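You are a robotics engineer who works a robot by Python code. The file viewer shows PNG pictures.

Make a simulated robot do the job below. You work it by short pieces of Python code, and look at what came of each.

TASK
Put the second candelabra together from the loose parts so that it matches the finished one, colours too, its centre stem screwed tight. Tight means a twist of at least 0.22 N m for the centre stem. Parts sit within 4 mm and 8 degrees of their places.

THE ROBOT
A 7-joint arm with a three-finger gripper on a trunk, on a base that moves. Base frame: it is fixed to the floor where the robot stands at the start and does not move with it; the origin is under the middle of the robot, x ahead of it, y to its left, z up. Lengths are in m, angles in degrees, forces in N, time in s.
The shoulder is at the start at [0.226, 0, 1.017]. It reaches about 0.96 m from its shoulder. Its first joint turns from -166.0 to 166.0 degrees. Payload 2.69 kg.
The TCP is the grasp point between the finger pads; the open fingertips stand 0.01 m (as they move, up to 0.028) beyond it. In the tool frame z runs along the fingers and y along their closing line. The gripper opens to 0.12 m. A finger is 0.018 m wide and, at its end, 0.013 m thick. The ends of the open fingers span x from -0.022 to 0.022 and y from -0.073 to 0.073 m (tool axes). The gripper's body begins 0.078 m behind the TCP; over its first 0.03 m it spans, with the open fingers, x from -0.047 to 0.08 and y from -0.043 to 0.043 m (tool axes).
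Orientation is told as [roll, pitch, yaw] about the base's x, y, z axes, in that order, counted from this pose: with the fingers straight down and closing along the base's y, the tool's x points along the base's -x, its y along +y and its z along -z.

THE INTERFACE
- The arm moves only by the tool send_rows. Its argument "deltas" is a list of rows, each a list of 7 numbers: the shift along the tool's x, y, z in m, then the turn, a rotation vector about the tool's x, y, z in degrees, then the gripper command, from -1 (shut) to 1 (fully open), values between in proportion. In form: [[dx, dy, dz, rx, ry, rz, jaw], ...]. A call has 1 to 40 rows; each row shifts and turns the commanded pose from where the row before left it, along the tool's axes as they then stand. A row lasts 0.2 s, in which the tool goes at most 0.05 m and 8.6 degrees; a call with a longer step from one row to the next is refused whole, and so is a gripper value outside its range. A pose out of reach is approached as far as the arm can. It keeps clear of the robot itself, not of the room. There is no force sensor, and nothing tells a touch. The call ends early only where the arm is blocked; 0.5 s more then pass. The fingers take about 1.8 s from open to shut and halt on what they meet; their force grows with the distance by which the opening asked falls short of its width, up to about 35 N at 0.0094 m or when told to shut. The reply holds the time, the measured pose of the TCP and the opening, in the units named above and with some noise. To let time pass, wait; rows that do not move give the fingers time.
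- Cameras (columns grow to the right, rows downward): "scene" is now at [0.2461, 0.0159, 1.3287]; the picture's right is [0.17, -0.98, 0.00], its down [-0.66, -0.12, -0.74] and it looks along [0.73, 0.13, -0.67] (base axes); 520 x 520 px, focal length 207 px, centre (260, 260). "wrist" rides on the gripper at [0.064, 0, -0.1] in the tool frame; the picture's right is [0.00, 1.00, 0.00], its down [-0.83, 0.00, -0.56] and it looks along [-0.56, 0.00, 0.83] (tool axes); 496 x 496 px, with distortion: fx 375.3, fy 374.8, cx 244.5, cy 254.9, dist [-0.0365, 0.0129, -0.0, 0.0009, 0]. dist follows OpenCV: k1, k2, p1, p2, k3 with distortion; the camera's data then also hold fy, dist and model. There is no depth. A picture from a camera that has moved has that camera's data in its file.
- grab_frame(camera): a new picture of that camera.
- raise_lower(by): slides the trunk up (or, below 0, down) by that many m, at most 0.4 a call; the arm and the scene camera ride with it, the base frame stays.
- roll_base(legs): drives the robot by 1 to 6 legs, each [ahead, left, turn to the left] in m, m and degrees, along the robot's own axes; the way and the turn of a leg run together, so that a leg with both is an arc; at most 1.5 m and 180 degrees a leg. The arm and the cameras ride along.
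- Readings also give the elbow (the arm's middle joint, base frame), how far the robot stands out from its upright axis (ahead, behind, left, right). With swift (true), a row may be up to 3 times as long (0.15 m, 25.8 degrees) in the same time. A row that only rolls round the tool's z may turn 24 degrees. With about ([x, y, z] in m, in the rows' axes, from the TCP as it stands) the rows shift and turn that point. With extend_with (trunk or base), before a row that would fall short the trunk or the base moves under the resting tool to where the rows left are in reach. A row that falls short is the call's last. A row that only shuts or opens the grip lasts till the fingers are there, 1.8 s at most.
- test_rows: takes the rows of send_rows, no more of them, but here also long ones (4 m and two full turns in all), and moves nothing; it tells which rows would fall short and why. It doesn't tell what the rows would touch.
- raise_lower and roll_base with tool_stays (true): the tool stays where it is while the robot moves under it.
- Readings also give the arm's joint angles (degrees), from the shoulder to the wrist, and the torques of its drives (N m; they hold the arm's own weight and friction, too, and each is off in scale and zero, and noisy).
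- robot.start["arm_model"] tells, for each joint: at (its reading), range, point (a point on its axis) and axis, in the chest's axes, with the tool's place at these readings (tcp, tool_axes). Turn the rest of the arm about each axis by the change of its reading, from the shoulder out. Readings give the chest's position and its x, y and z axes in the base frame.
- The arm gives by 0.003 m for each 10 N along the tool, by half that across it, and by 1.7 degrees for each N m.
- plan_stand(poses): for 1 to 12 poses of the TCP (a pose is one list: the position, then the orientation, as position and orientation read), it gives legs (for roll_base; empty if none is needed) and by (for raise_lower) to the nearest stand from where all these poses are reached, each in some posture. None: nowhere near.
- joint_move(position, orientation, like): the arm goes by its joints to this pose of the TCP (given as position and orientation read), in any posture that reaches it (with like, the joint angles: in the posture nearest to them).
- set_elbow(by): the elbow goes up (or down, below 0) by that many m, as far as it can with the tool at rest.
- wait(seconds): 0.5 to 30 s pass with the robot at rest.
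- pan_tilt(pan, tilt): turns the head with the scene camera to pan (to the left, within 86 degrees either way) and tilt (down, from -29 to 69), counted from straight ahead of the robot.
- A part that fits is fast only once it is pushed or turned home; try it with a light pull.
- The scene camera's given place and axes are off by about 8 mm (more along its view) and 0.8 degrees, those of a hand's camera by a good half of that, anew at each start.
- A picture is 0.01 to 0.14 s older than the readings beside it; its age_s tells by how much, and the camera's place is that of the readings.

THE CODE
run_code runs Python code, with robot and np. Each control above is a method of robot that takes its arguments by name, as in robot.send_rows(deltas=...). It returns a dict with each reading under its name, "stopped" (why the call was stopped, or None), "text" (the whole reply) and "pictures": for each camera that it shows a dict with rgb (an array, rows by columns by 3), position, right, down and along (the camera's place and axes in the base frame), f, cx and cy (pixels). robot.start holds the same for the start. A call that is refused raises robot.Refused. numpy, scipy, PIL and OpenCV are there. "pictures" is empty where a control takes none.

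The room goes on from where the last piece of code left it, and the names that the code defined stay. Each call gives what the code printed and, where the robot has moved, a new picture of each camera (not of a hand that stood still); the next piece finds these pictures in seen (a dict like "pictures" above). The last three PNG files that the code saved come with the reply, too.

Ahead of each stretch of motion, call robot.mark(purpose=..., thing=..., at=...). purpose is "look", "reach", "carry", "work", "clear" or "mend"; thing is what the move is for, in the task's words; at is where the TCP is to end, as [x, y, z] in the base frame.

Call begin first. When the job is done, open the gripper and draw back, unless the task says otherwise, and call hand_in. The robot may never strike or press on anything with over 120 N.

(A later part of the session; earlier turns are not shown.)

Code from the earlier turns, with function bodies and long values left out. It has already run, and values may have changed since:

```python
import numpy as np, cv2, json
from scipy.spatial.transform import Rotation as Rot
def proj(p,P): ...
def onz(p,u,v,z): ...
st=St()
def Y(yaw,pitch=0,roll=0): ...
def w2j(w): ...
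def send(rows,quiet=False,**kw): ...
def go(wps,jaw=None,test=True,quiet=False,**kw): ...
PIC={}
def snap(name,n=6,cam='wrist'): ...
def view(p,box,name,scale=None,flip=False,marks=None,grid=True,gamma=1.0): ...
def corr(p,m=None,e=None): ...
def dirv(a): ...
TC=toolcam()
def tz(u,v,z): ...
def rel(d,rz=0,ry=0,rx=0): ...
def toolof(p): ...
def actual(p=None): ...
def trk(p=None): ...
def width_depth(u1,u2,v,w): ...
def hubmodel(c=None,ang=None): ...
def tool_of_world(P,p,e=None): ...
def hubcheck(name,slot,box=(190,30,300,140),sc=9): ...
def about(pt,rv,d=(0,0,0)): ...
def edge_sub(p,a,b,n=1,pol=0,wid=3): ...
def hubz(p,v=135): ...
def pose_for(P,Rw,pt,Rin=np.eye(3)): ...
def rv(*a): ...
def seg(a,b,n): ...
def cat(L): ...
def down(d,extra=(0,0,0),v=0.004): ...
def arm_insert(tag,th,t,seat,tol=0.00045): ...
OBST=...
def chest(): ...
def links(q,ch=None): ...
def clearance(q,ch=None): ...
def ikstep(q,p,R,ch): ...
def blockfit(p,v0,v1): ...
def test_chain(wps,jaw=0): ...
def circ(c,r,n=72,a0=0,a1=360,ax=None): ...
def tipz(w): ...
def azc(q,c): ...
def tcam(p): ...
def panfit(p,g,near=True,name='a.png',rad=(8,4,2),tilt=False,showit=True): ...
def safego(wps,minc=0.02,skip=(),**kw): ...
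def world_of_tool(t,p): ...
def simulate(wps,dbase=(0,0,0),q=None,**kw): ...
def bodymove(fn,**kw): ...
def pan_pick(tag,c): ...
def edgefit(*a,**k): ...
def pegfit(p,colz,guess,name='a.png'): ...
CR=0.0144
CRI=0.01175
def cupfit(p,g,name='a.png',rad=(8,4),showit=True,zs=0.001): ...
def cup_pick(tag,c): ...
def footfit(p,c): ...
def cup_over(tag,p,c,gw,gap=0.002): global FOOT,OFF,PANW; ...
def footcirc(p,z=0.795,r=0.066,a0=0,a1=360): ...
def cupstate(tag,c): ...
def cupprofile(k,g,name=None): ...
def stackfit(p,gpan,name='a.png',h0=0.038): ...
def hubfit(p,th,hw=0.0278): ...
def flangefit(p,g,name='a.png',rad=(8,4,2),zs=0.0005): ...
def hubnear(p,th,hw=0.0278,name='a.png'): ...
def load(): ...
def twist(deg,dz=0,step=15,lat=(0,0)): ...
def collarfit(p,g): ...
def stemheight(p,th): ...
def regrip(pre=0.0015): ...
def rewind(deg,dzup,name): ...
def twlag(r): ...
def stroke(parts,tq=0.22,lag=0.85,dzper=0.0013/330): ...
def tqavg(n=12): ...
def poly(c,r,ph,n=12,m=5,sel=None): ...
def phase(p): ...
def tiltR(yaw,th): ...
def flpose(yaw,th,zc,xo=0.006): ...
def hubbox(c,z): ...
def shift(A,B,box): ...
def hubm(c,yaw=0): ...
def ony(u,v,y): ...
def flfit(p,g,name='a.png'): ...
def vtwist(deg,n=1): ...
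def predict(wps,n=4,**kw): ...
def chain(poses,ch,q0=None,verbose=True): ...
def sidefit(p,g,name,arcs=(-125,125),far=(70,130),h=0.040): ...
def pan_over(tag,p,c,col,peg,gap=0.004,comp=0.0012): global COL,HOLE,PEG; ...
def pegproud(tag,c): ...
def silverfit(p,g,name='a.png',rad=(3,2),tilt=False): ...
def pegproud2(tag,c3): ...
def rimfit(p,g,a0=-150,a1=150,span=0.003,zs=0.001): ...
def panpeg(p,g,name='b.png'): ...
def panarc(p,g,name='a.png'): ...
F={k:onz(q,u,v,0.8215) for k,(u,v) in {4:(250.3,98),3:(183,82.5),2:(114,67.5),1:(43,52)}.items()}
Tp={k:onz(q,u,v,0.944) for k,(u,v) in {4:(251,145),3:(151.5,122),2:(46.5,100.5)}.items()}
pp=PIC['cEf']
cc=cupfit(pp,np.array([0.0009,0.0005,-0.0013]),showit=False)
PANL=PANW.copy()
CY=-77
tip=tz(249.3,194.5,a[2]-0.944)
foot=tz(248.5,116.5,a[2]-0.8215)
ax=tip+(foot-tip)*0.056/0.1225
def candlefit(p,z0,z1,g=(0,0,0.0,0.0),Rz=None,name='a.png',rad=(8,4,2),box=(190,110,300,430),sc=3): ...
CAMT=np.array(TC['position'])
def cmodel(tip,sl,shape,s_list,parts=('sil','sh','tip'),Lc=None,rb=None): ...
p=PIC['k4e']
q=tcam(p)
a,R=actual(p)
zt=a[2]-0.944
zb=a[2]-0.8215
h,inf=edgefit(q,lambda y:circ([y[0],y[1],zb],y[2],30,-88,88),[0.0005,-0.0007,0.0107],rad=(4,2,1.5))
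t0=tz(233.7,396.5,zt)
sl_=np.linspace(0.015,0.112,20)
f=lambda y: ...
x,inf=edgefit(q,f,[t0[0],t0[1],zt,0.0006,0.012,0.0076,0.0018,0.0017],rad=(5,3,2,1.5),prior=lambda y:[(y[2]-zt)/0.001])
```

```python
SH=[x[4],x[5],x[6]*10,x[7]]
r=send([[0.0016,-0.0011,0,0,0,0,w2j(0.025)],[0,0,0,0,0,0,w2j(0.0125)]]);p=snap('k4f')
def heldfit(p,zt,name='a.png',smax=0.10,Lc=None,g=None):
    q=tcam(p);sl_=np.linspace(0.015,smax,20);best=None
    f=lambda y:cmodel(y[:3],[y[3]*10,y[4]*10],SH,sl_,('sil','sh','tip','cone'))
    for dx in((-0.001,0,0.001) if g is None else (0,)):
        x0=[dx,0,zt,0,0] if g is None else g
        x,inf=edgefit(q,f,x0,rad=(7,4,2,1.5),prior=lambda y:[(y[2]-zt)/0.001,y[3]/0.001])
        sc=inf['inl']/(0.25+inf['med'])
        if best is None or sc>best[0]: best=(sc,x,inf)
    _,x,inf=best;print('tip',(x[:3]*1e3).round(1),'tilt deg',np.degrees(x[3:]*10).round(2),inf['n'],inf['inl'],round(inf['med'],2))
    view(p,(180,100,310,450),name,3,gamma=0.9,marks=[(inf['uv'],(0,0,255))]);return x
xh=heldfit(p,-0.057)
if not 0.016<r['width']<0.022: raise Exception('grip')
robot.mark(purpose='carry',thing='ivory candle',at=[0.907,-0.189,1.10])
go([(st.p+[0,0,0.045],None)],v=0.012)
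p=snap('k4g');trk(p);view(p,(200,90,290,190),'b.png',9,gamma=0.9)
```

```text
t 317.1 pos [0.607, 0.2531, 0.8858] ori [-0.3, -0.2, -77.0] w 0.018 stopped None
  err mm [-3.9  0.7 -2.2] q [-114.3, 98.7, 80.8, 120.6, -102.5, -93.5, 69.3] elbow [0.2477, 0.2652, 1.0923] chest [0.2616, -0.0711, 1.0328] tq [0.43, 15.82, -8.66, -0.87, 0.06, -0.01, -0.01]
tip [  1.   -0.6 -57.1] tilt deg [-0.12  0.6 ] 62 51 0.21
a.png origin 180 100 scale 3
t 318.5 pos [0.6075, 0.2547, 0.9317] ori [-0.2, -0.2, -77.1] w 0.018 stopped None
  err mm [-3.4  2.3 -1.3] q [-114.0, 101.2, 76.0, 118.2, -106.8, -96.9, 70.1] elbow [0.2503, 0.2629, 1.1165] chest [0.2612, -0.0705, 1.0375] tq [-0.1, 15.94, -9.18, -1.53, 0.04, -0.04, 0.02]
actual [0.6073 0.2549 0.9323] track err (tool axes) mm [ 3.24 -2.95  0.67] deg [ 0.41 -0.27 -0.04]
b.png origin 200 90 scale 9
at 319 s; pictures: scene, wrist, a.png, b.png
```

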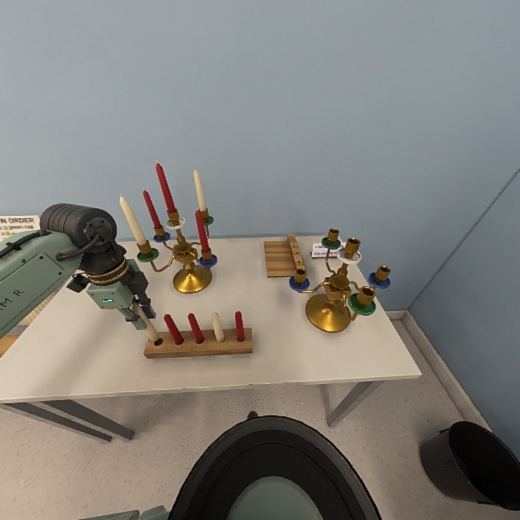

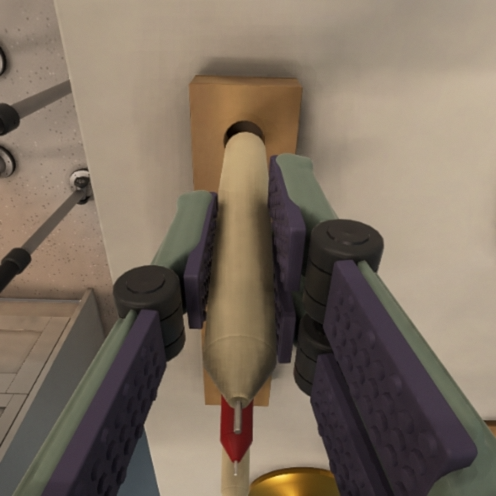

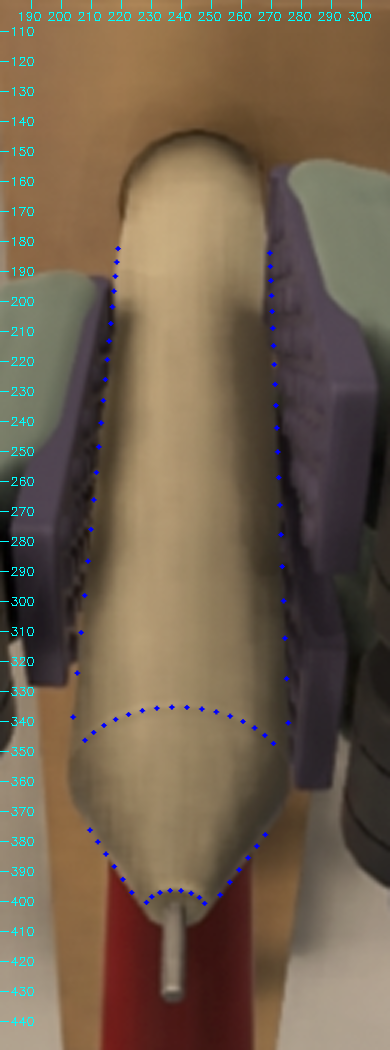

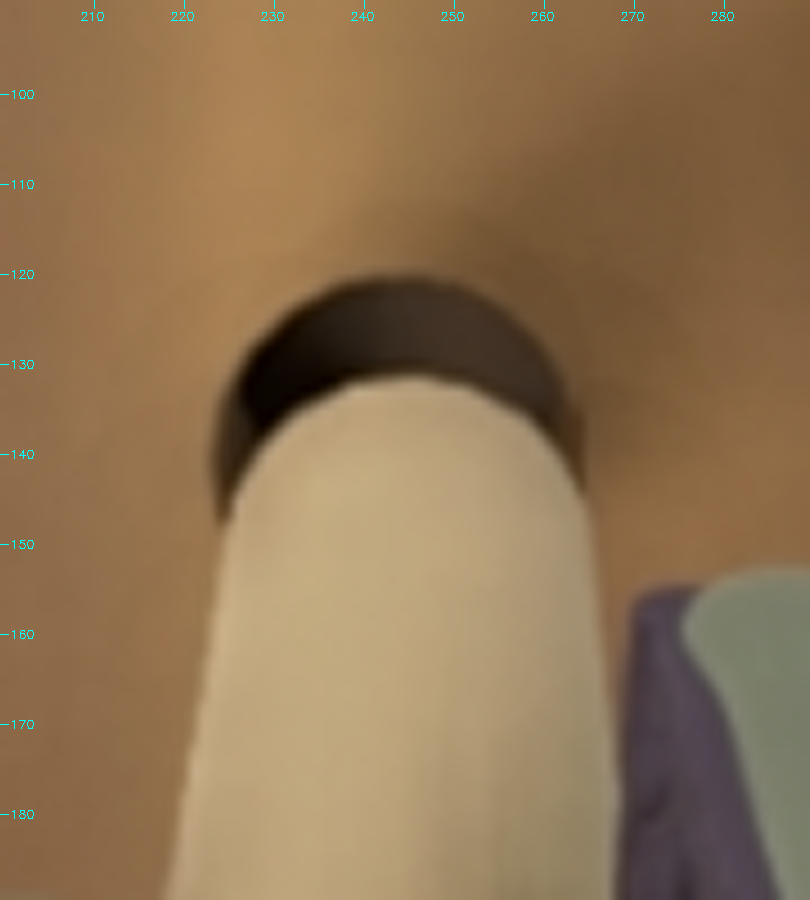

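```python
p=PIC['k4g'];q=tcam(p);xh=heldfit(p,-0.057,smax=0.085)
def sil(cx,cy,r,zs):
    dv=CAMT[:2]-[cx,cy];az=np.arctan2(dv[1],dv[0]);al=np.arccos(r/np.hypot(*dv));P=[]
    for sg in(1,-1): P+=[[cx+r*np.cos(az+sg*al),cy+r*np.sin(az+sg*al),z] for z in zs]
    return np.array(P),np.tile([0,0,1.],(len(P),1))
for zs in [(0.035,0.045),(0.048,0.058),(0.06,0.07),(0.072,0.08)]:
    x,inf=edgefit(q,lambda y:sil(0.0008,y[0],y[1],np.linspace(*zs,6)),[0.001,0.0099],rad=(2.5,1.5));print(zs,x*1e3,inf['inl'])
for cx in(0,0.0008,0.0016):
    x,inf=edgefit(q,lambda y:circ([cx,y[0],y[1]],y[2],40,-70,70),[0.001,0.088,0.0099],rad=(5,3,1.5));print('cx',cx,x*1e3,inf['inl'],inf['med'])
a,R=actual(p);h,inf=edgefit(q,lambda y:circ([y[0],y[1],a[2]-0.8215],y[2],30,-88,88),[0.0005,0.0007,0.0105],rad=(4,2,1.5));print('hole',h)
# finished candle: tip above cup top
pm=PIC['sM'];view(PIC['M1'],(205,435,270,496),'b.png',12,gamma=0.8)
```

```text
tip [  0.7  -0.6 -56.8] tilt deg [0.06 0.69] 65 52 0.26
a.png origin 180 100 scale 3
(0.035, 0.045) [0.2003 9.902 ] 9
(0.048, 0.058) [ 0.596  10.1688] 12
(0.06, 0.07) [ 0.663  10.1098] 12
(0.072, 0.08) [ 0.712  10.1256] 12
cx 0 [ 0.7554 87.3564 10.2045] 40 0.05461820162785358
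cx 0.0008 [ 0.744  84.9465 10.0725] 40 0.05459325077152008
cx 0.0016 [ 0.7326 82.5365  9.9405] 40 0.0545287364515092
hole [-0.0017  0.0002  0.0115]
b.png origin 205 435 scale 12
at 319 s; pictures: a.png, b.png
```

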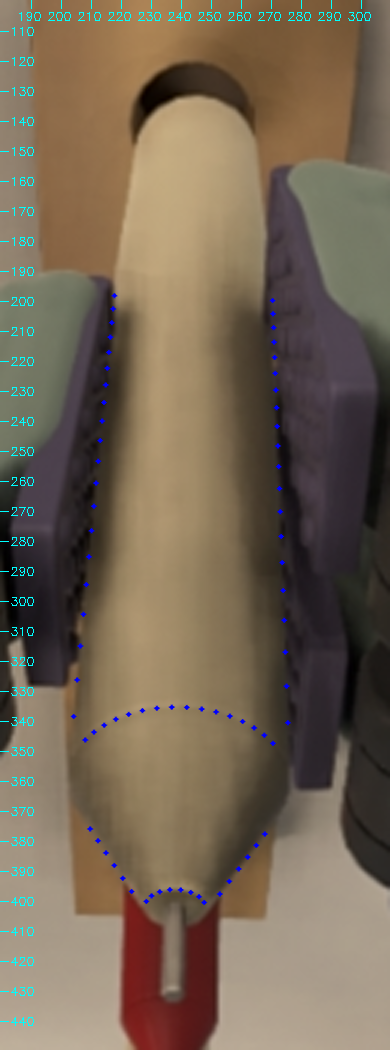

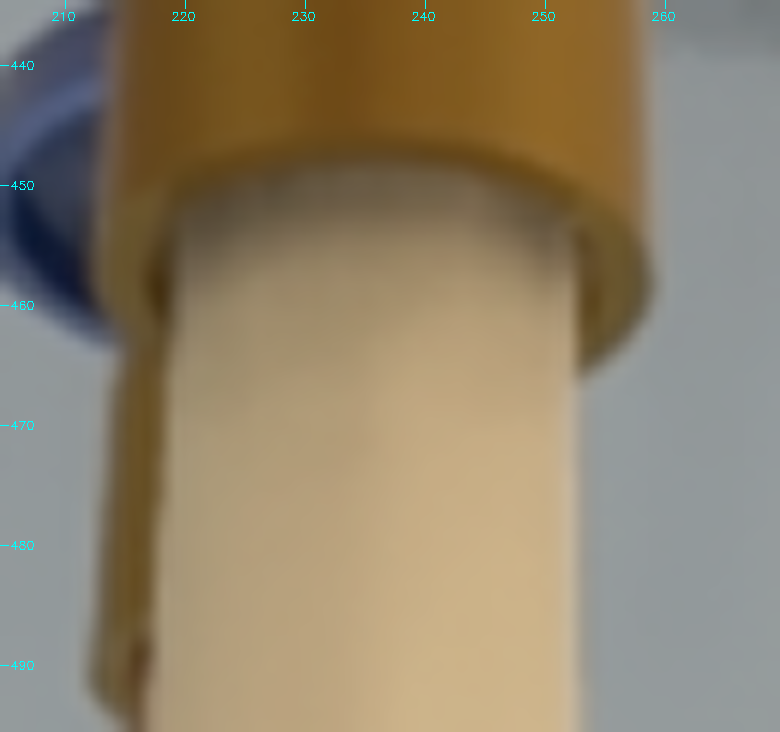

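```python
RB=0.0101
def candlefoot(p,cx=0.0006):
    x,inf=edgefit(tcam(p),lambda y:circ([cx,y[0],y[1]],RB,40,-70,70),[0.0005,0.0855],rad=(5,3,1.5));print('foot',cx*1e3,(x*1e3).round(2),inf['inl'],round(inf['med'],2));return np.r_[cx,x],inf['uv']
def rimnear(p,g,ft=None,name='a.png',span=0.004,zs=0.0008,arc=80):
    q=tcam(p);m=lambda x:cat([circ(x,CR,40,-arc,arc),circ(x,CRI,24,-60,60)]);best=None
    for dx in np.linspace(-span,span,5):
        for dy in np.linspace(-span,span,5):
            try: x,inf=edgefit(q,m,np.array(g)+[dx,dy,0],rad=(2.5,1.5),prior=lambda y:[(y[2]-g[2])/zs])
            except Exception: continue
            sc=inf['inl']/(0.25+inf['med'])
            if best is None or sc>best[0]: best=(sc,x,inf)
    _,x,inf=best;print('cup rim in tool',(x*1e3).round(2),'guess',(np.array(g)*1e3).round(1),inf['inl'],round(inf['med'],2))
    view(p,(195,85,290,175),name,10,gamma=0.7,marks=[(inf['uv'][::2],(255,0,0))]+([(ft[::3],(0,0,255))] if ft is not None else []));return x
FOOTC,fu=candlefoot(p)
CUPB=np.array([0.907,-0.190,1.0245])
tgt=CUPB+[0.002,-0.002,0.0855+0.014]
safego([(st.p+[0.004,0,0.125],None),([0.70,0.07,1.12],None),([0.875,-0.08,1.135],None),(tgt+[0,0,0.008],None,0.035),(tgt,None,0.012)],skip=('hand',),blend=0.035)
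p=snap('k4h');trk(p);FOOTC,fu=candlefoot(p);rm=rimnear(p,tool_of_world(CUPB,p),fu);print('rim - foot',(rm-FOOTC)*1e3,world_of_tool(rm,p))
```

```text
foot 0.6 [ 0.75 85.57] 40 0.06
pred q [ -25.  123.   86.   64. -119. -107.   32.] elbow [0.647 0.026 1.237] clear [((0.072, 0), ('wrist', 'M_FL')), ((0.092, 0), ('fore', 'M_FL')), ((0.162, 17), ('elbow', 'M_FR'))]
t 322.6 pos [0.9078, -0.1897, 1.1251] ori [-0.3, -0.2, -77.0] w 0.018 stopped None
  err mm [-1.2  2.3  1.1] q [-25.8, 120.0, 80.2, 64.8, -114.9, -110.2, 30.4] elbow [0.6559, 0.0313, 1.222] chest [0.2612, -0.0706, 1.037] tq [0.05, 20.05, -7.76, -2.56, -0.01, -0.03, 0.09]
actual [ 0.907  -0.1892  1.1245] track err (tool axes) mm [ 3.18 -1.3  -0.54] deg [ 0.39 -0.3  -0.11]
foot 0.6 [ 0.78 85.48] 40 0.12
cup rim in tool [ 2.51 -0.03 94.04] guess [ -0.3   0.5 100. ] 59 0.09
a.png origin 195 85 scale 10
rim - foot [ 1.9083 -0.8109  8.5636] [ 0.9059 -0.1874  1.0305]
at 323 s; pictures: scene, wrist, a.png
```

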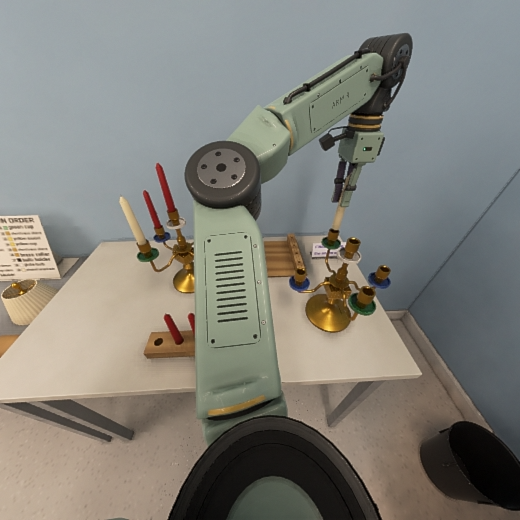

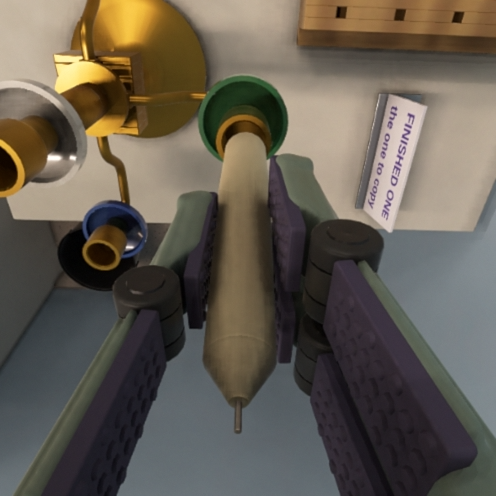

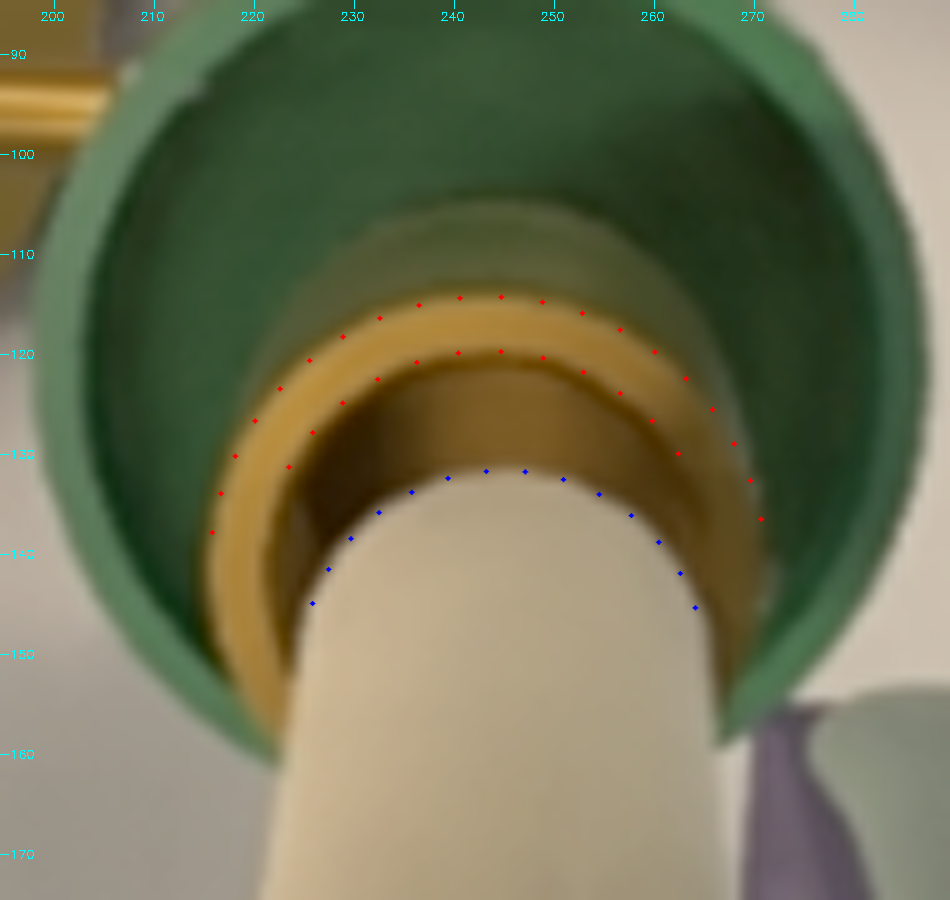

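```python
def cupalign(p,cupw,name='a.png',foot=None):
    g=tool_of_world(cupw,p);pn,inf=rimfit(p,g+[0,0,0.0395],-115,115,zs=0.001)
    z=0.5*(pn[2]-0.0395)+0.5*g[2];print('pan',(pn*1e3).round(1),inf['inl'],round(inf['med'],2),'cup z by pan %.1f by pose %.1f'%((pn[2]-0.0395)*1e3,g[2]*1e3))
    ft,fu=candlefoot(p) if foot is None else (foot,None)
    rm=rimnear(p,np.array([pn[0],pn[1],z]),fu,name,span=0.002,zs=0.00003);e=rm-ft;print('rim - foot',(e*1e3).round(2),'cup world',world_of_tool(rm,p));return e
e=cupalign(p,CUPB)
```

```text
pan [  0.4  -0.5 140.2] 116 0.08 cup z by pan 100.7 by pose 100.0
foot 0.6 [ 0.78 85.48] 40 0.12
cup rim in tool [  1.07  -0.04 100.35] guess [  0.4  -0.5 100.4] 57 0.15
a.png origin 195 85 scale 10
rim - foot [ 0.47 -0.82 14.87] cup world [ 0.9062 -0.1888  1.0242]
at 323 s; pictures: a.png
```

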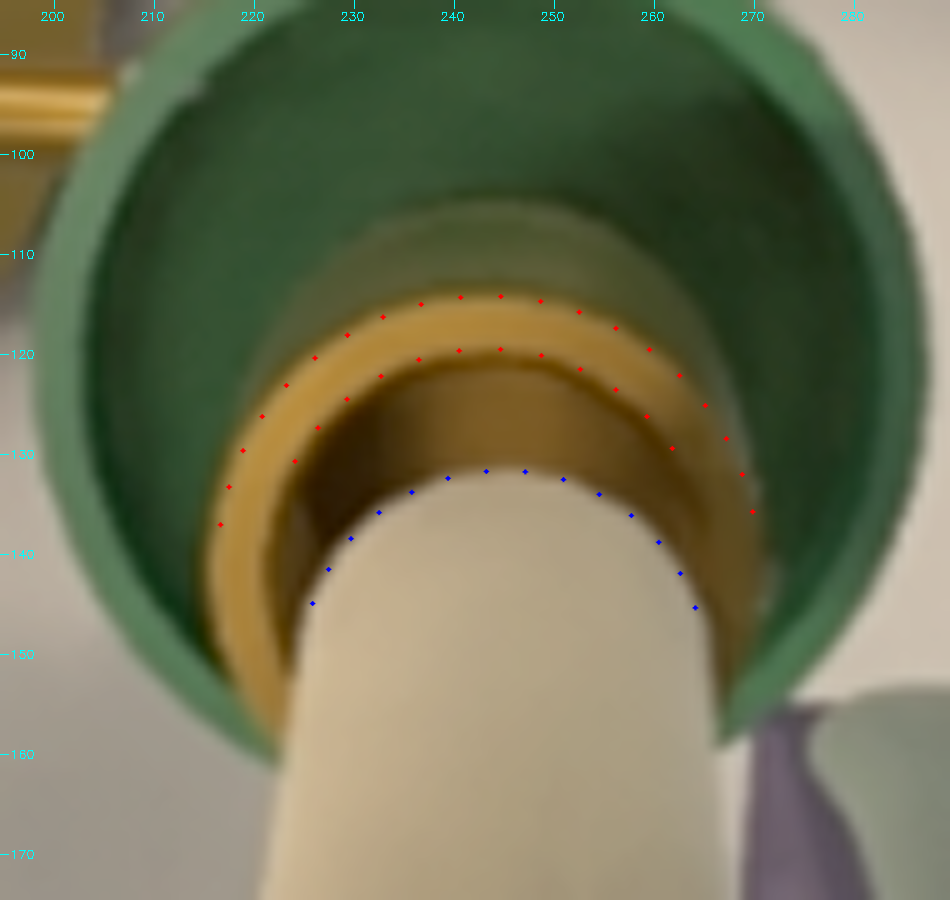

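```python
CUPB=np.array([0.9062,-0.1888,1.0242])
go([rel([e[0],e[1],e[2]-0.003])],v=0.005);p=snap('k4i');trk(p);e=cupalign(p,CUPB);print(st.last['joint torques'])
```

```text
t 323.6 pos [0.9067, -0.1886, 1.1169] ori [0.1, -0.5, -76.9] w 0.018 stopped None
  err mm [-1.4  3.1  4.8] q [-26.7, 119.1, 79.9, 66.8, -114.4, -109.0, 29.7] elbow [0.6548, 0.0371, 1.2177] chest [0.2608, -0.0704, 1.0372] tq [0.29, 16.25, -6.21, -0.96, -0.08, -0.19, -0.02]
actual [ 0.9065 -0.1883  1.1153] track err (tool axes) mm [ 3.67 -0.84 -3.13] deg [-0.09 -0.49 -0.07]
pan [  0.6  -1.  132. ] 115 0.07 cup z by pan 92.5 by pose 91.1
foot 0.6 [ 0.75 83.2 ] 40 0.12
cup rim in tool [ 0.84 -0.34 91.77] guess [ 0.6 -1.  91.8] 59 0.17
a.png origin 195 85 scale 10
rim - foot [ 0.24 -1.09  8.57] cup world [ 0.9062 -0.1883  1.0235]
[0.29, 16.25, -6.21, -0.96, -0.08, -0.19, -0.02]
at 324 s; pictures: scene, wrist, a.png
```

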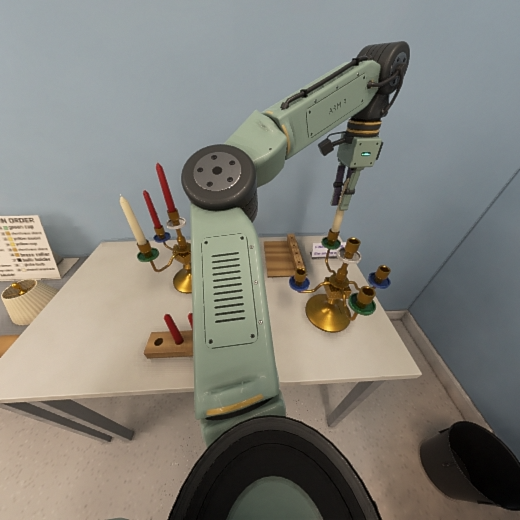

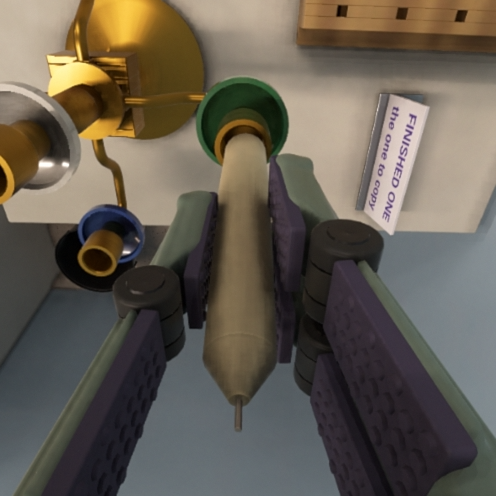

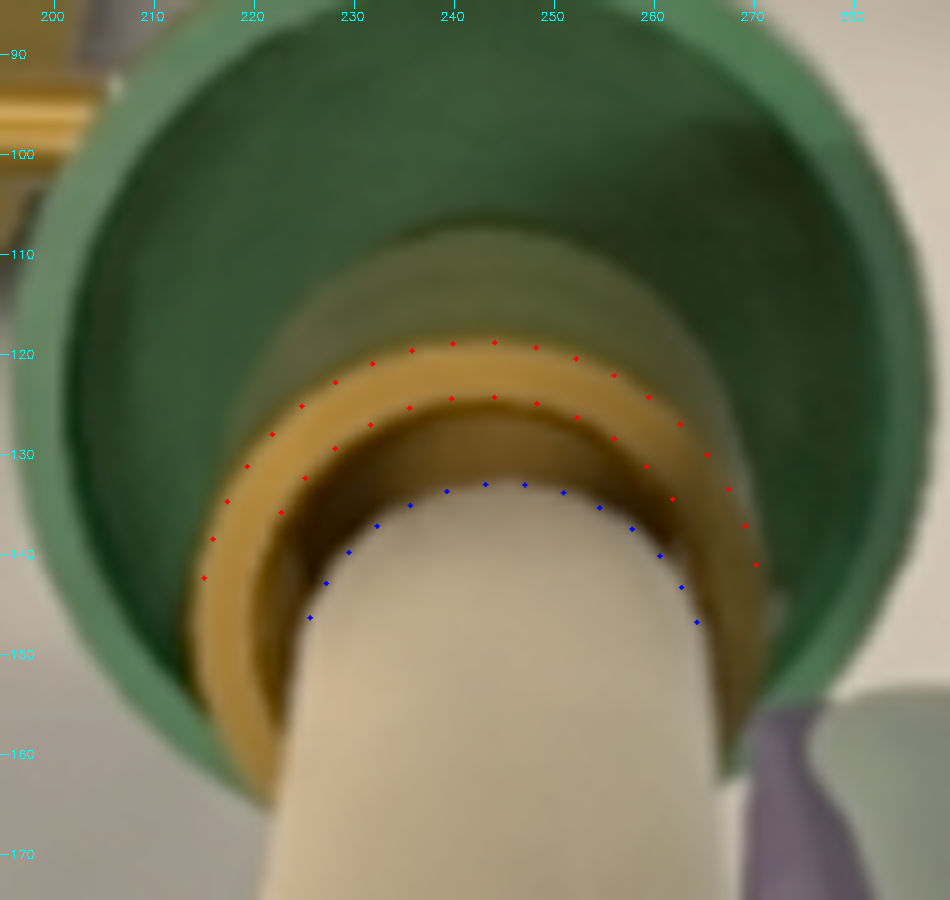

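```python
RB=0.0105
def candlefoot(p,zf=None):
    zf=ZF if zf is None else zf
    x,inf=edgefit(tcam(p),lambda y:circ([y[0],y[1],zf],RB,40,-70,70),[-0.001,0.0005],rad=(6,3,1.5));print('foot',(x*1e3).round(2),zf,inf['inl'],round(inf['med'],2));return np.r_[x,zf],inf['uv']
ZF=0.0917
for k in['k4g','k4h','k4i']: candlefoot(PIC[k]);heldfit(PIC[k],-0.057,smax=0.085,name='b.png')
robot.mark(purpose='mend',thing='ivory candle',at=[0.907,-0.187,1.117])
go([rel([0,0,-0.0045]),rel([0.0026,-0.0009,-0.0045])],v=0.004,blend=0.001);p=snap('k4j');trk(p);e=cupalign(p,CUPB);print(st.last['joint torques'])
```

```text
foot [-1.51  0.78] 0.0917 40 0.07
tip [  0.7  -0.6 -56.8] tilt deg [0.06 0.69] 65 52 0.26
b.png origin 180 100 scale 3
foot [-1.53  0.81] 0.0917 40 0.09
tip [  0.7  -0.6 -56.7] tilt deg [0.14 0.72] 66 63 0.21
b.png origin 180 100 scale 3
foot [-2.17  0.79] 0.0917 40 0.16
tip [  1.3  -0.5 -56.8] tilt deg [-0.04  0.58] 63 55 0.16
b.png origin 180 100 scale 3
t 324.5 pos [0.9045, -0.1857, 1.1172] ori [-0.2, -0.1, -76.8] w 0.018 stopped None
  err mm [-2.1  3.7  0.6] q [-26.8, 119.2, 79.7, 66.7, -114.6, -109.6, 29.7] elbow [0.6561, 0.0362, 1.2167] chest [0.2606, -0.0702, 1.0361] tq [0.5, 20.91, -7.71, -2.47, -0.01, -0.13, 0.03]
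actual [ 0.9044 -0.1866  1.1175] track err (tool axes) mm [ 3.22 -1.57 -0.87] deg [ 0.3  -0.26 -0.02]
pan [ -2.    0.7 132.9] 116 0.08 cup z by pan 93.4 by pose 93.3
foot [-2.45  0.75] 0.0917 40 0.11
cup rim in tool [-1.36  1.1  93.35] guess [-2.   0.7 93.3] 57 0.25
a.png origin 195 85 scale 10
rim - foot [1.09 0.35 1.65] cup world [ 0.9054 -0.1882  1.0242]
[0.5, 20.91, -7.71, -2.47, -0.01, -0.13, 0.03]
at 324 s; pictures: scene, wrist, b.png, a.png
```

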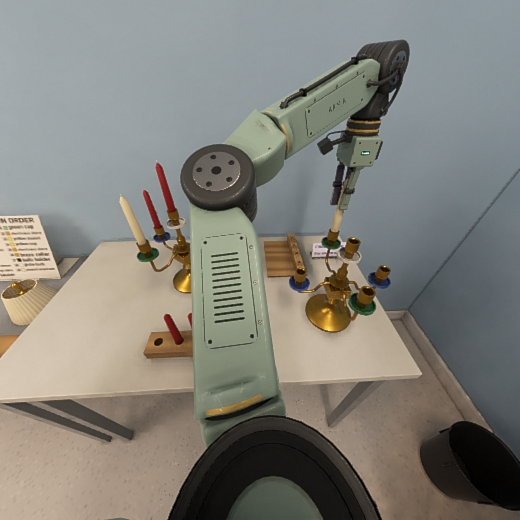

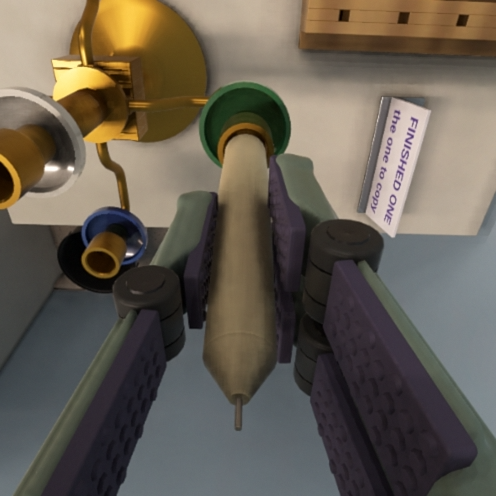

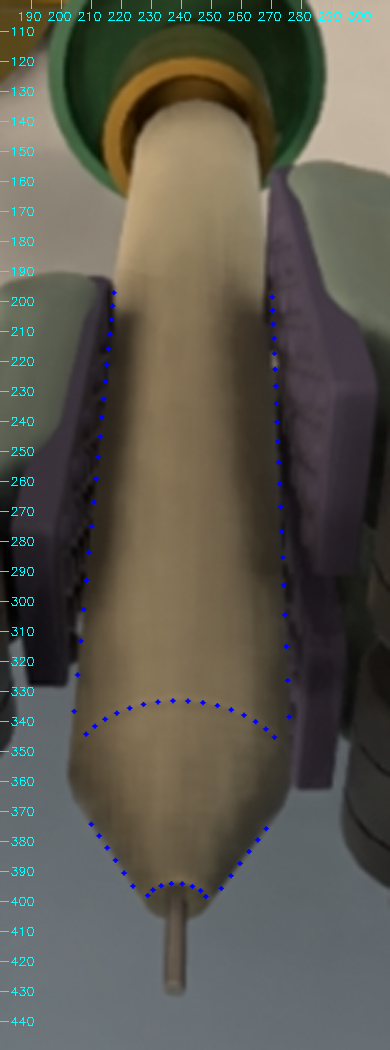

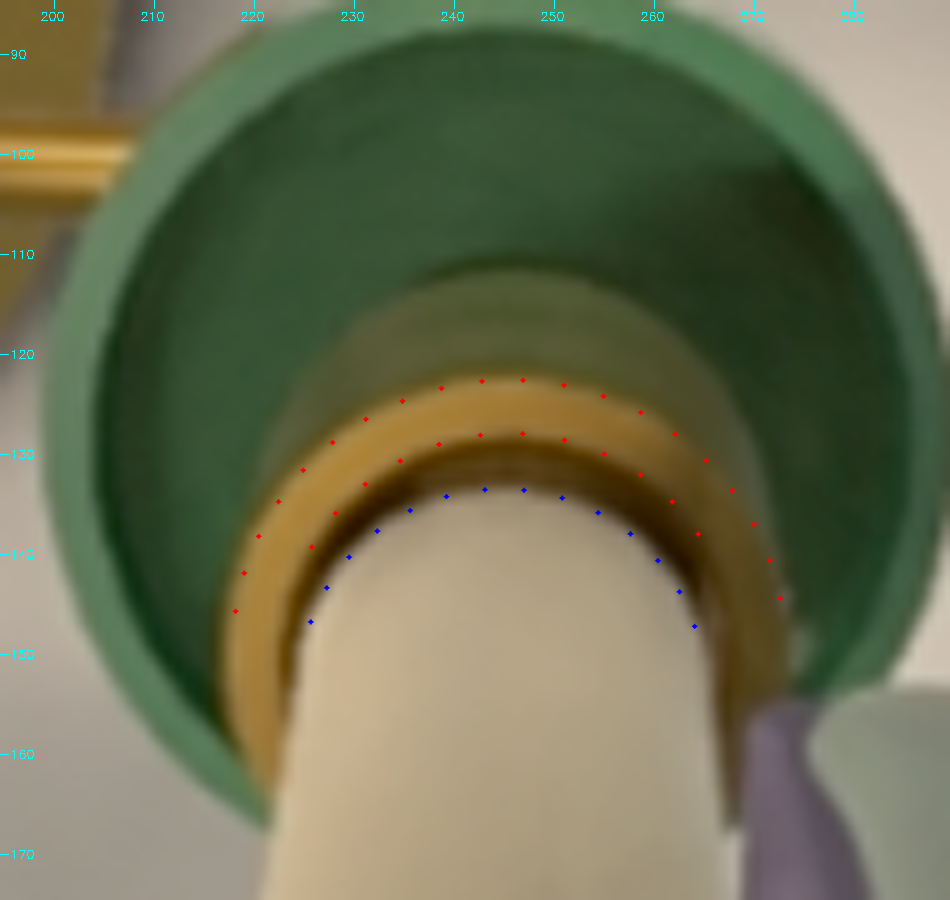

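```python
FOOTC,_=candlefoot(p)
def pivot(pt,rotv,d):
    R2=st.R@Rot.from_rotvec(rotv,degrees=True).as_matrix();P=st.p+st.R@(np.array(pt)+np.array(d));return P-R2@np.array(pt),R2
robot.mark(purpose='carry',thing='ivory candle',at=[0.905,-0.187,1.098])
p1,R1=pivot(FOOTC,[0.2,1.5,0],[e[0],e[1]*0.8,0])
go([(p1,R1),(p1+[0,0,-0.008],R1)],v=0.004,w=1.0,blend=0.001);p=snap('k4k');trk(p);print(st.last['joint torques']);heldfit(p,-0.057,smax=0.085,name='b.png')
g=tool_of_world(CUPB,p);pn,inf=rimfit(p,g+[0,0,0.0395],-115,115);print('inserted by pan',(ZF-(pn[2]-0.0395))*1e3,'by pose',(ZF-g[2])*1e3);view(p,(195,85,290,175),'a.png',10,gamma=0.7)
```

```text
foot [-2.45  0.75] 0.0917 40 0.11
t 325.8 pos [0.907, -0.1885, 1.1082] ori [-0.3, 1.1, -76.8] w 0.018 stopped None
  err mm [-0.5  2.  -0.5] q [-26.2, 118.7, 80.4, 67.1, -113.7, -109.8, 29.4] elbow [0.6576, 0.0361, 1.2154] chest [0.2607, -0.0703, 1.0362] tq [0.34, 19.8, -7.75, -2.21, 0.1, -0.05, 0.01]
actual [ 0.9071 -0.1883  1.1082] track err (tool axes) mm [2.24 0.08 0.5 ] deg [ 0.04 -0.43 -0.06]
[0.34, 19.8, -7.75, -2.21, 0.1, -0.05, 0.01]
tip [  1.6  -0.5 -56.7] tilt deg [-0.08  0.52] 63 54 0.14
b.png origin 180 100 scale 3
inserted by pan 6.7959441691346765 by pose 7.701766810467525
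a.png origin 195 85 scale 10
at 326 s; pictures: scene, wrist, b.png, a.png
```

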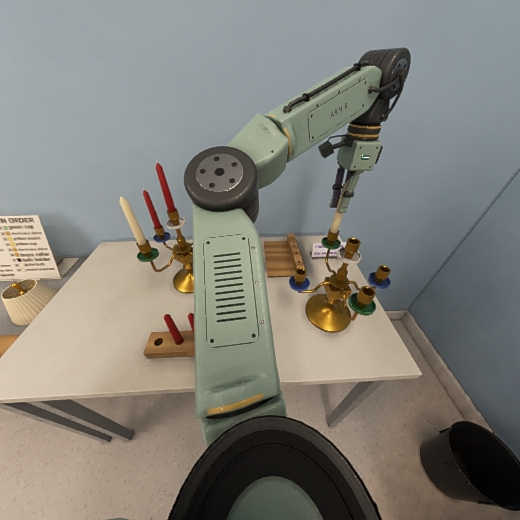

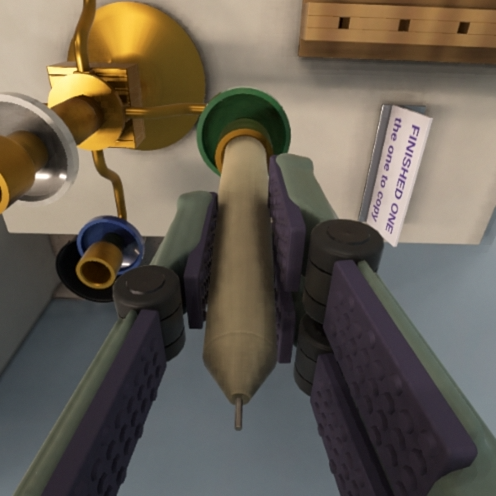

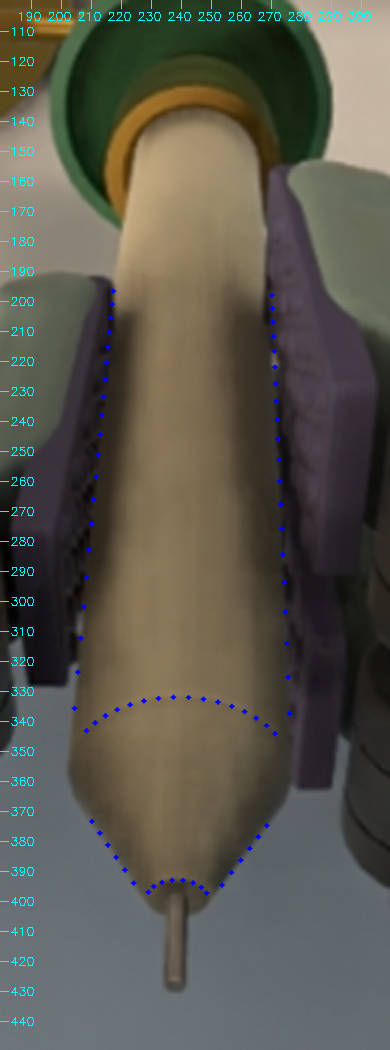

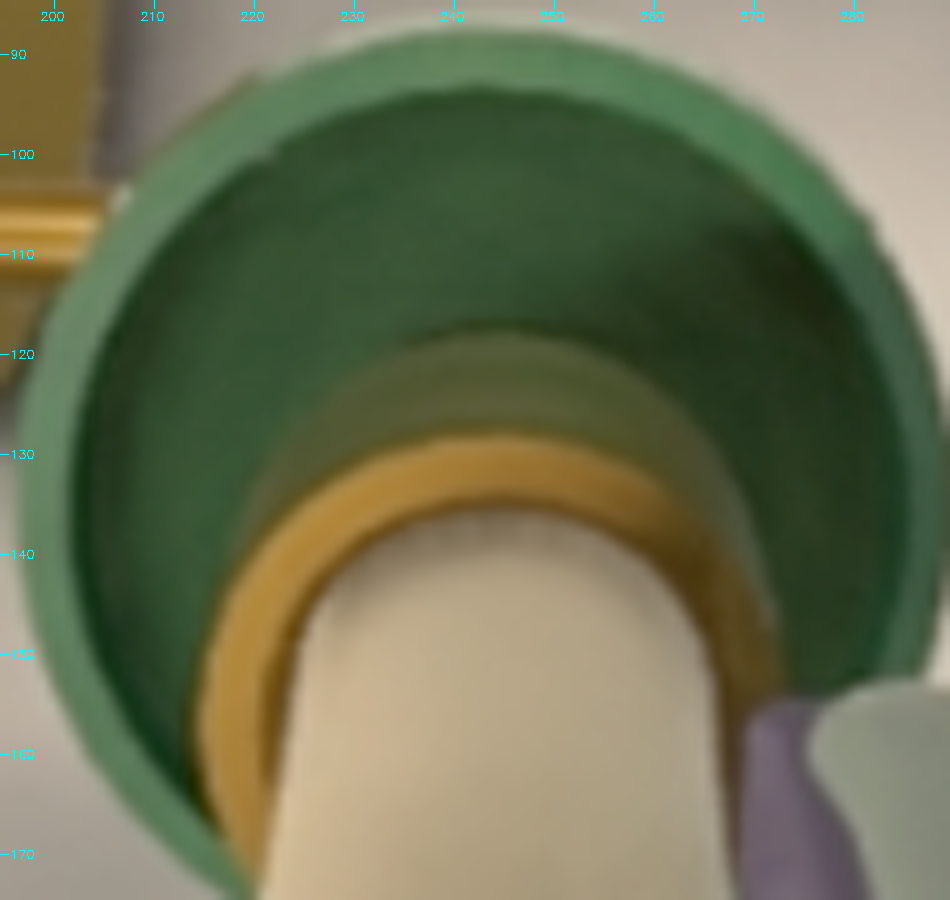

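```python
def inserted(tag,cupw,name='a.png'):
    p=snap(tag);trk(p);g=tool_of_world(cupw,p);pn,inf=rimfit(p,g+[0,0,0.0395],-115,115,span=0.002);xh=heldfit(p,ZF-0.1485,smax=0.085,name=name);zf=xh[2]+0.1485
    print('inserted mm: by pan %.1f by pose %.1f'%((zf-(pn[2]-0.0395))*1e3,(zf-g[2])*1e3),'tip world z',world_of_tool(xh[:3],p)[2].round(4),st.last['joint torques'])
down(0.0125);inserted('k4l',CUPB)
```

```text
t 327.1 pos [0.9055, -0.1878, 1.0946] ori [-0.3, 1.1, -76.8] w 0.018 stopped None
  err mm [-2.   2.7 -1.6] q [-27.3, 117.6, 80.2, 69.6, -113.2, -108.6, 28.3] elbow [0.6589, 0.0399, 1.2099] chest [0.2608, -0.0702, 1.0361] tq [0.01, 19.49, -7.78, -2.13, 0.1, -0.23, 0.05]
actual [ 0.9052 -0.1876  1.0955] track err (tool axes) mm [ 3.43 -1.61  0.75] deg [ 0.09 -0.42 -0.04]
tip [  2.1  -0.3 -56.6] tilt deg [-0.39  0.4 ] 63 53 0.16
a.png origin 180 100 scale 3
inserted mm: by pan 20.2 by pose 20.6 tip world z 1.1522 [0.01, 19.49, -7.78, -2.13, 0.1, -0.23, 0.05]
at 327 s; pictures: scene, wrist, a.png
```

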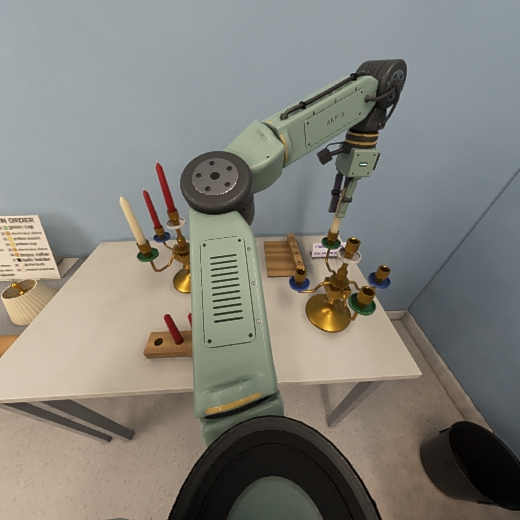

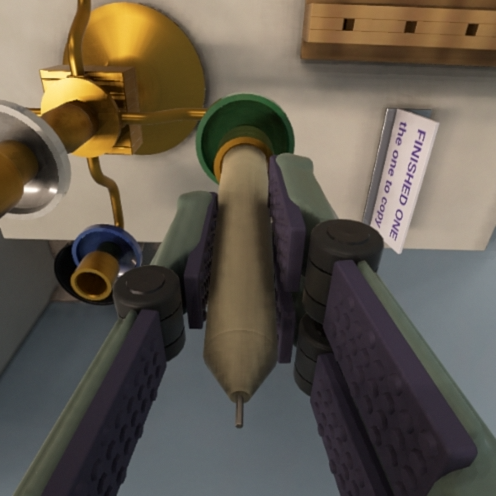

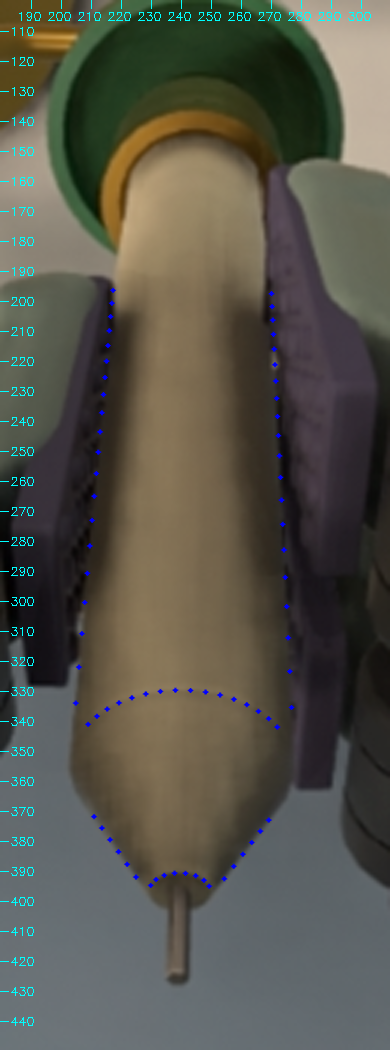

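```python
down(0.003);inserted('k4m',CUPB)
```

```text
t 327.8 pos [0.904, -0.187, 1.0958] ori [-0.3, 1.1, -76.8] w 0.018 stopped None
  err mm [-3.5  3.5  2.6] q [-27.5, 118.4, 81.3, 69.7, -114.3, -107.8, 28.7] elbow [0.6588, 0.042, 1.2111] chest [0.26, -0.0714, 1.0355] tq [0.21, 18.51, -6.91, -1.86, -0.04, -0.1, 0.03]
actual [ 0.904  -0.1871  1.0942] track err (tool axes) mm [ 4.12 -2.64 -0.91] deg [ 0.04 -0.5  -0.07]
tip [  2.1  -0.3 -56.6] tilt deg [-0.4   0.37] 62 53 0.12
a.png origin 180 100 scale 3
inserted mm: by pan 21.3 by pose 21.9 tip world z 1.1509 [0.21, 18.51, -6.91, -1.86, -0.04, -0.1, 0.03]
at 328 s; pictures: scene, wrist, a.png
```

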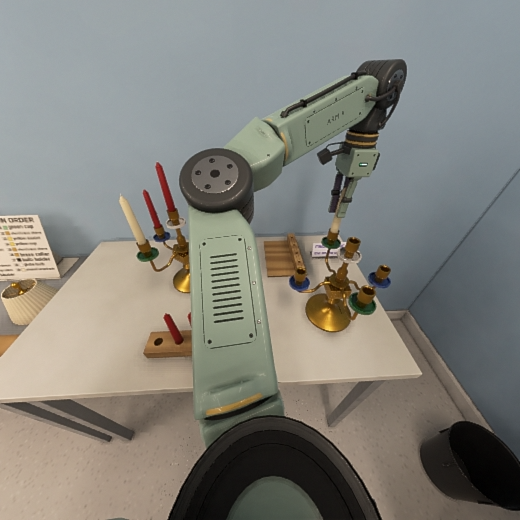

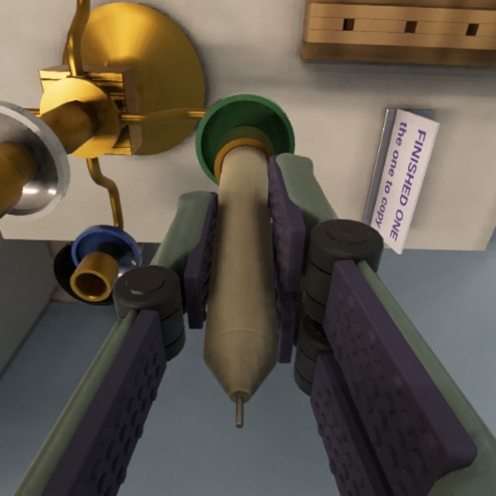

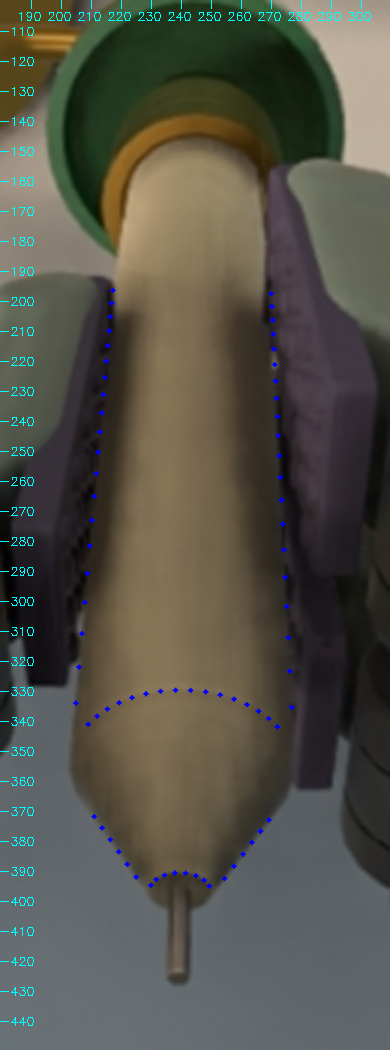

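```python
robot.mark(purpose='clear',thing='ivory candle',at=[0.89,-0.12,1.10])
send([[0,0,0,0,0,0,w2j(0.038)]],quiet=True)
p=snap('k4n');xh=heldfit(p,-0.0566,smax=0.085,name='b.png');print('tip',world_of_tool(xh[:3],p))
OBST['backcandle']=(np.array([0.906,-0.188]),0.79,1.158,0.012);OBST.pop('cand4')
robot.mark(purpose='reach',thing='red candle',at=[float(F[3][0]),float(F[3][1]),0.888])
def hover(k): return np.array([F[k][0]+0.0045,F[k][1]-0.002,0.980])
safego([(st.p+0.06*dirv(103)+[0,0,0.004],Y(CY),0.025),([0.74,0.03,1.07],Y(CY)),(hover(3)+[0,0,0.028],Y(CY)),(hover(3),Y(CY),0.025)],jaw=w2j(0.036),jawspan=(0.5,1),skip=('hand',),blend=0.025)
def lookcandle(tag,k):
    p=snap(tag);a,R=trk(p);q=tcam(p);zt=a[2]-0.944;g=tool_of_world([F[k][0],F[k][1],0.944],p);best=None
    f=lambda y:cmodel(y[:3],[y[3]*10,y[4]*10],SH,np.linspace(0.012,0.085,16),('sil','sh'))
    for dx in(-0.003,-0.0015,0,0.0015,0.003):
        for dy in(-0.002,0,0.002):
            try: x,inf=edgefit(q,f,[g[0]+dx,g[1]+dy,zt,0,0],rad=(4,2,1.5),prior=lambda y:[(y[2]-zt)/0.0002,y[3]/0.0005,(y[0]-g[0])/0.01])
            except Exception: continue
            sc=inf['inl']/(0.25+inf['med'])
            if best is None or sc>best[0]: best=(sc,x,inf)
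    _,x,inf=best;print('tip',(x[:3]*1e3).round(1),'guess',(g*1e3).round(1),'tilt',np.degrees(x[3:]*10).round(2),inf['inl'])
    view(p,(200,85,300,225),'a.png',7,gamma=0.7,marks=[(inf['uv'],(0,255,255)),(proj(TC,x[None,:3]),(0,255,0))]);return x
xk=lookcandle('k3a',3)
```

```text
tip [  1.9   0.1 -58.7] tilt deg [-1.    0.09] 72 70 0.15
b.png origin 180 100 scale 3
tip [ 0.9057 -0.1862  1.1514]
pred q [-104.   93.   62.  121. -108. -112.   56.] elbow [0.302 0.284 1.072] clear [((0.096, 0), ('wrist', 'backcandle')), ((0.099, 14), ('wrist', 'M_FL')), ((0.106, 0), ('fore', 'backcandle'))]
t 331.9 pos [0.6183, 0.1989, 0.9781] ori [-0.1, -0.4, -77.0] w 0.0356 stopped None
  err mm [-4.6  2.7 -1.9] q [-111.2, 105.3, 69.3, 121.4, -114.4, -98.6, 61.7] elbow [0.2679, 0.2613, 1.1472] chest [0.2613, -0.0696, 1.0382] tq [0.47, 14.3, -8.33, -2.03, 0.04, -0.05, 0.07]
actual [0.6203 0.1988 0.979 ] track err (tool axes) mm [ 3.11 -1.93  1.04] deg [ 0.1  -0.5  -0.03]
tip [-0.4  0.3 35. ] guess [ 0.2 -1.9 35. ] tilt [-0.01  0.06] 32
a.png origin 200 85 scale 7
at 332 s; pictures: scene, wrist, b.png, a.png
```

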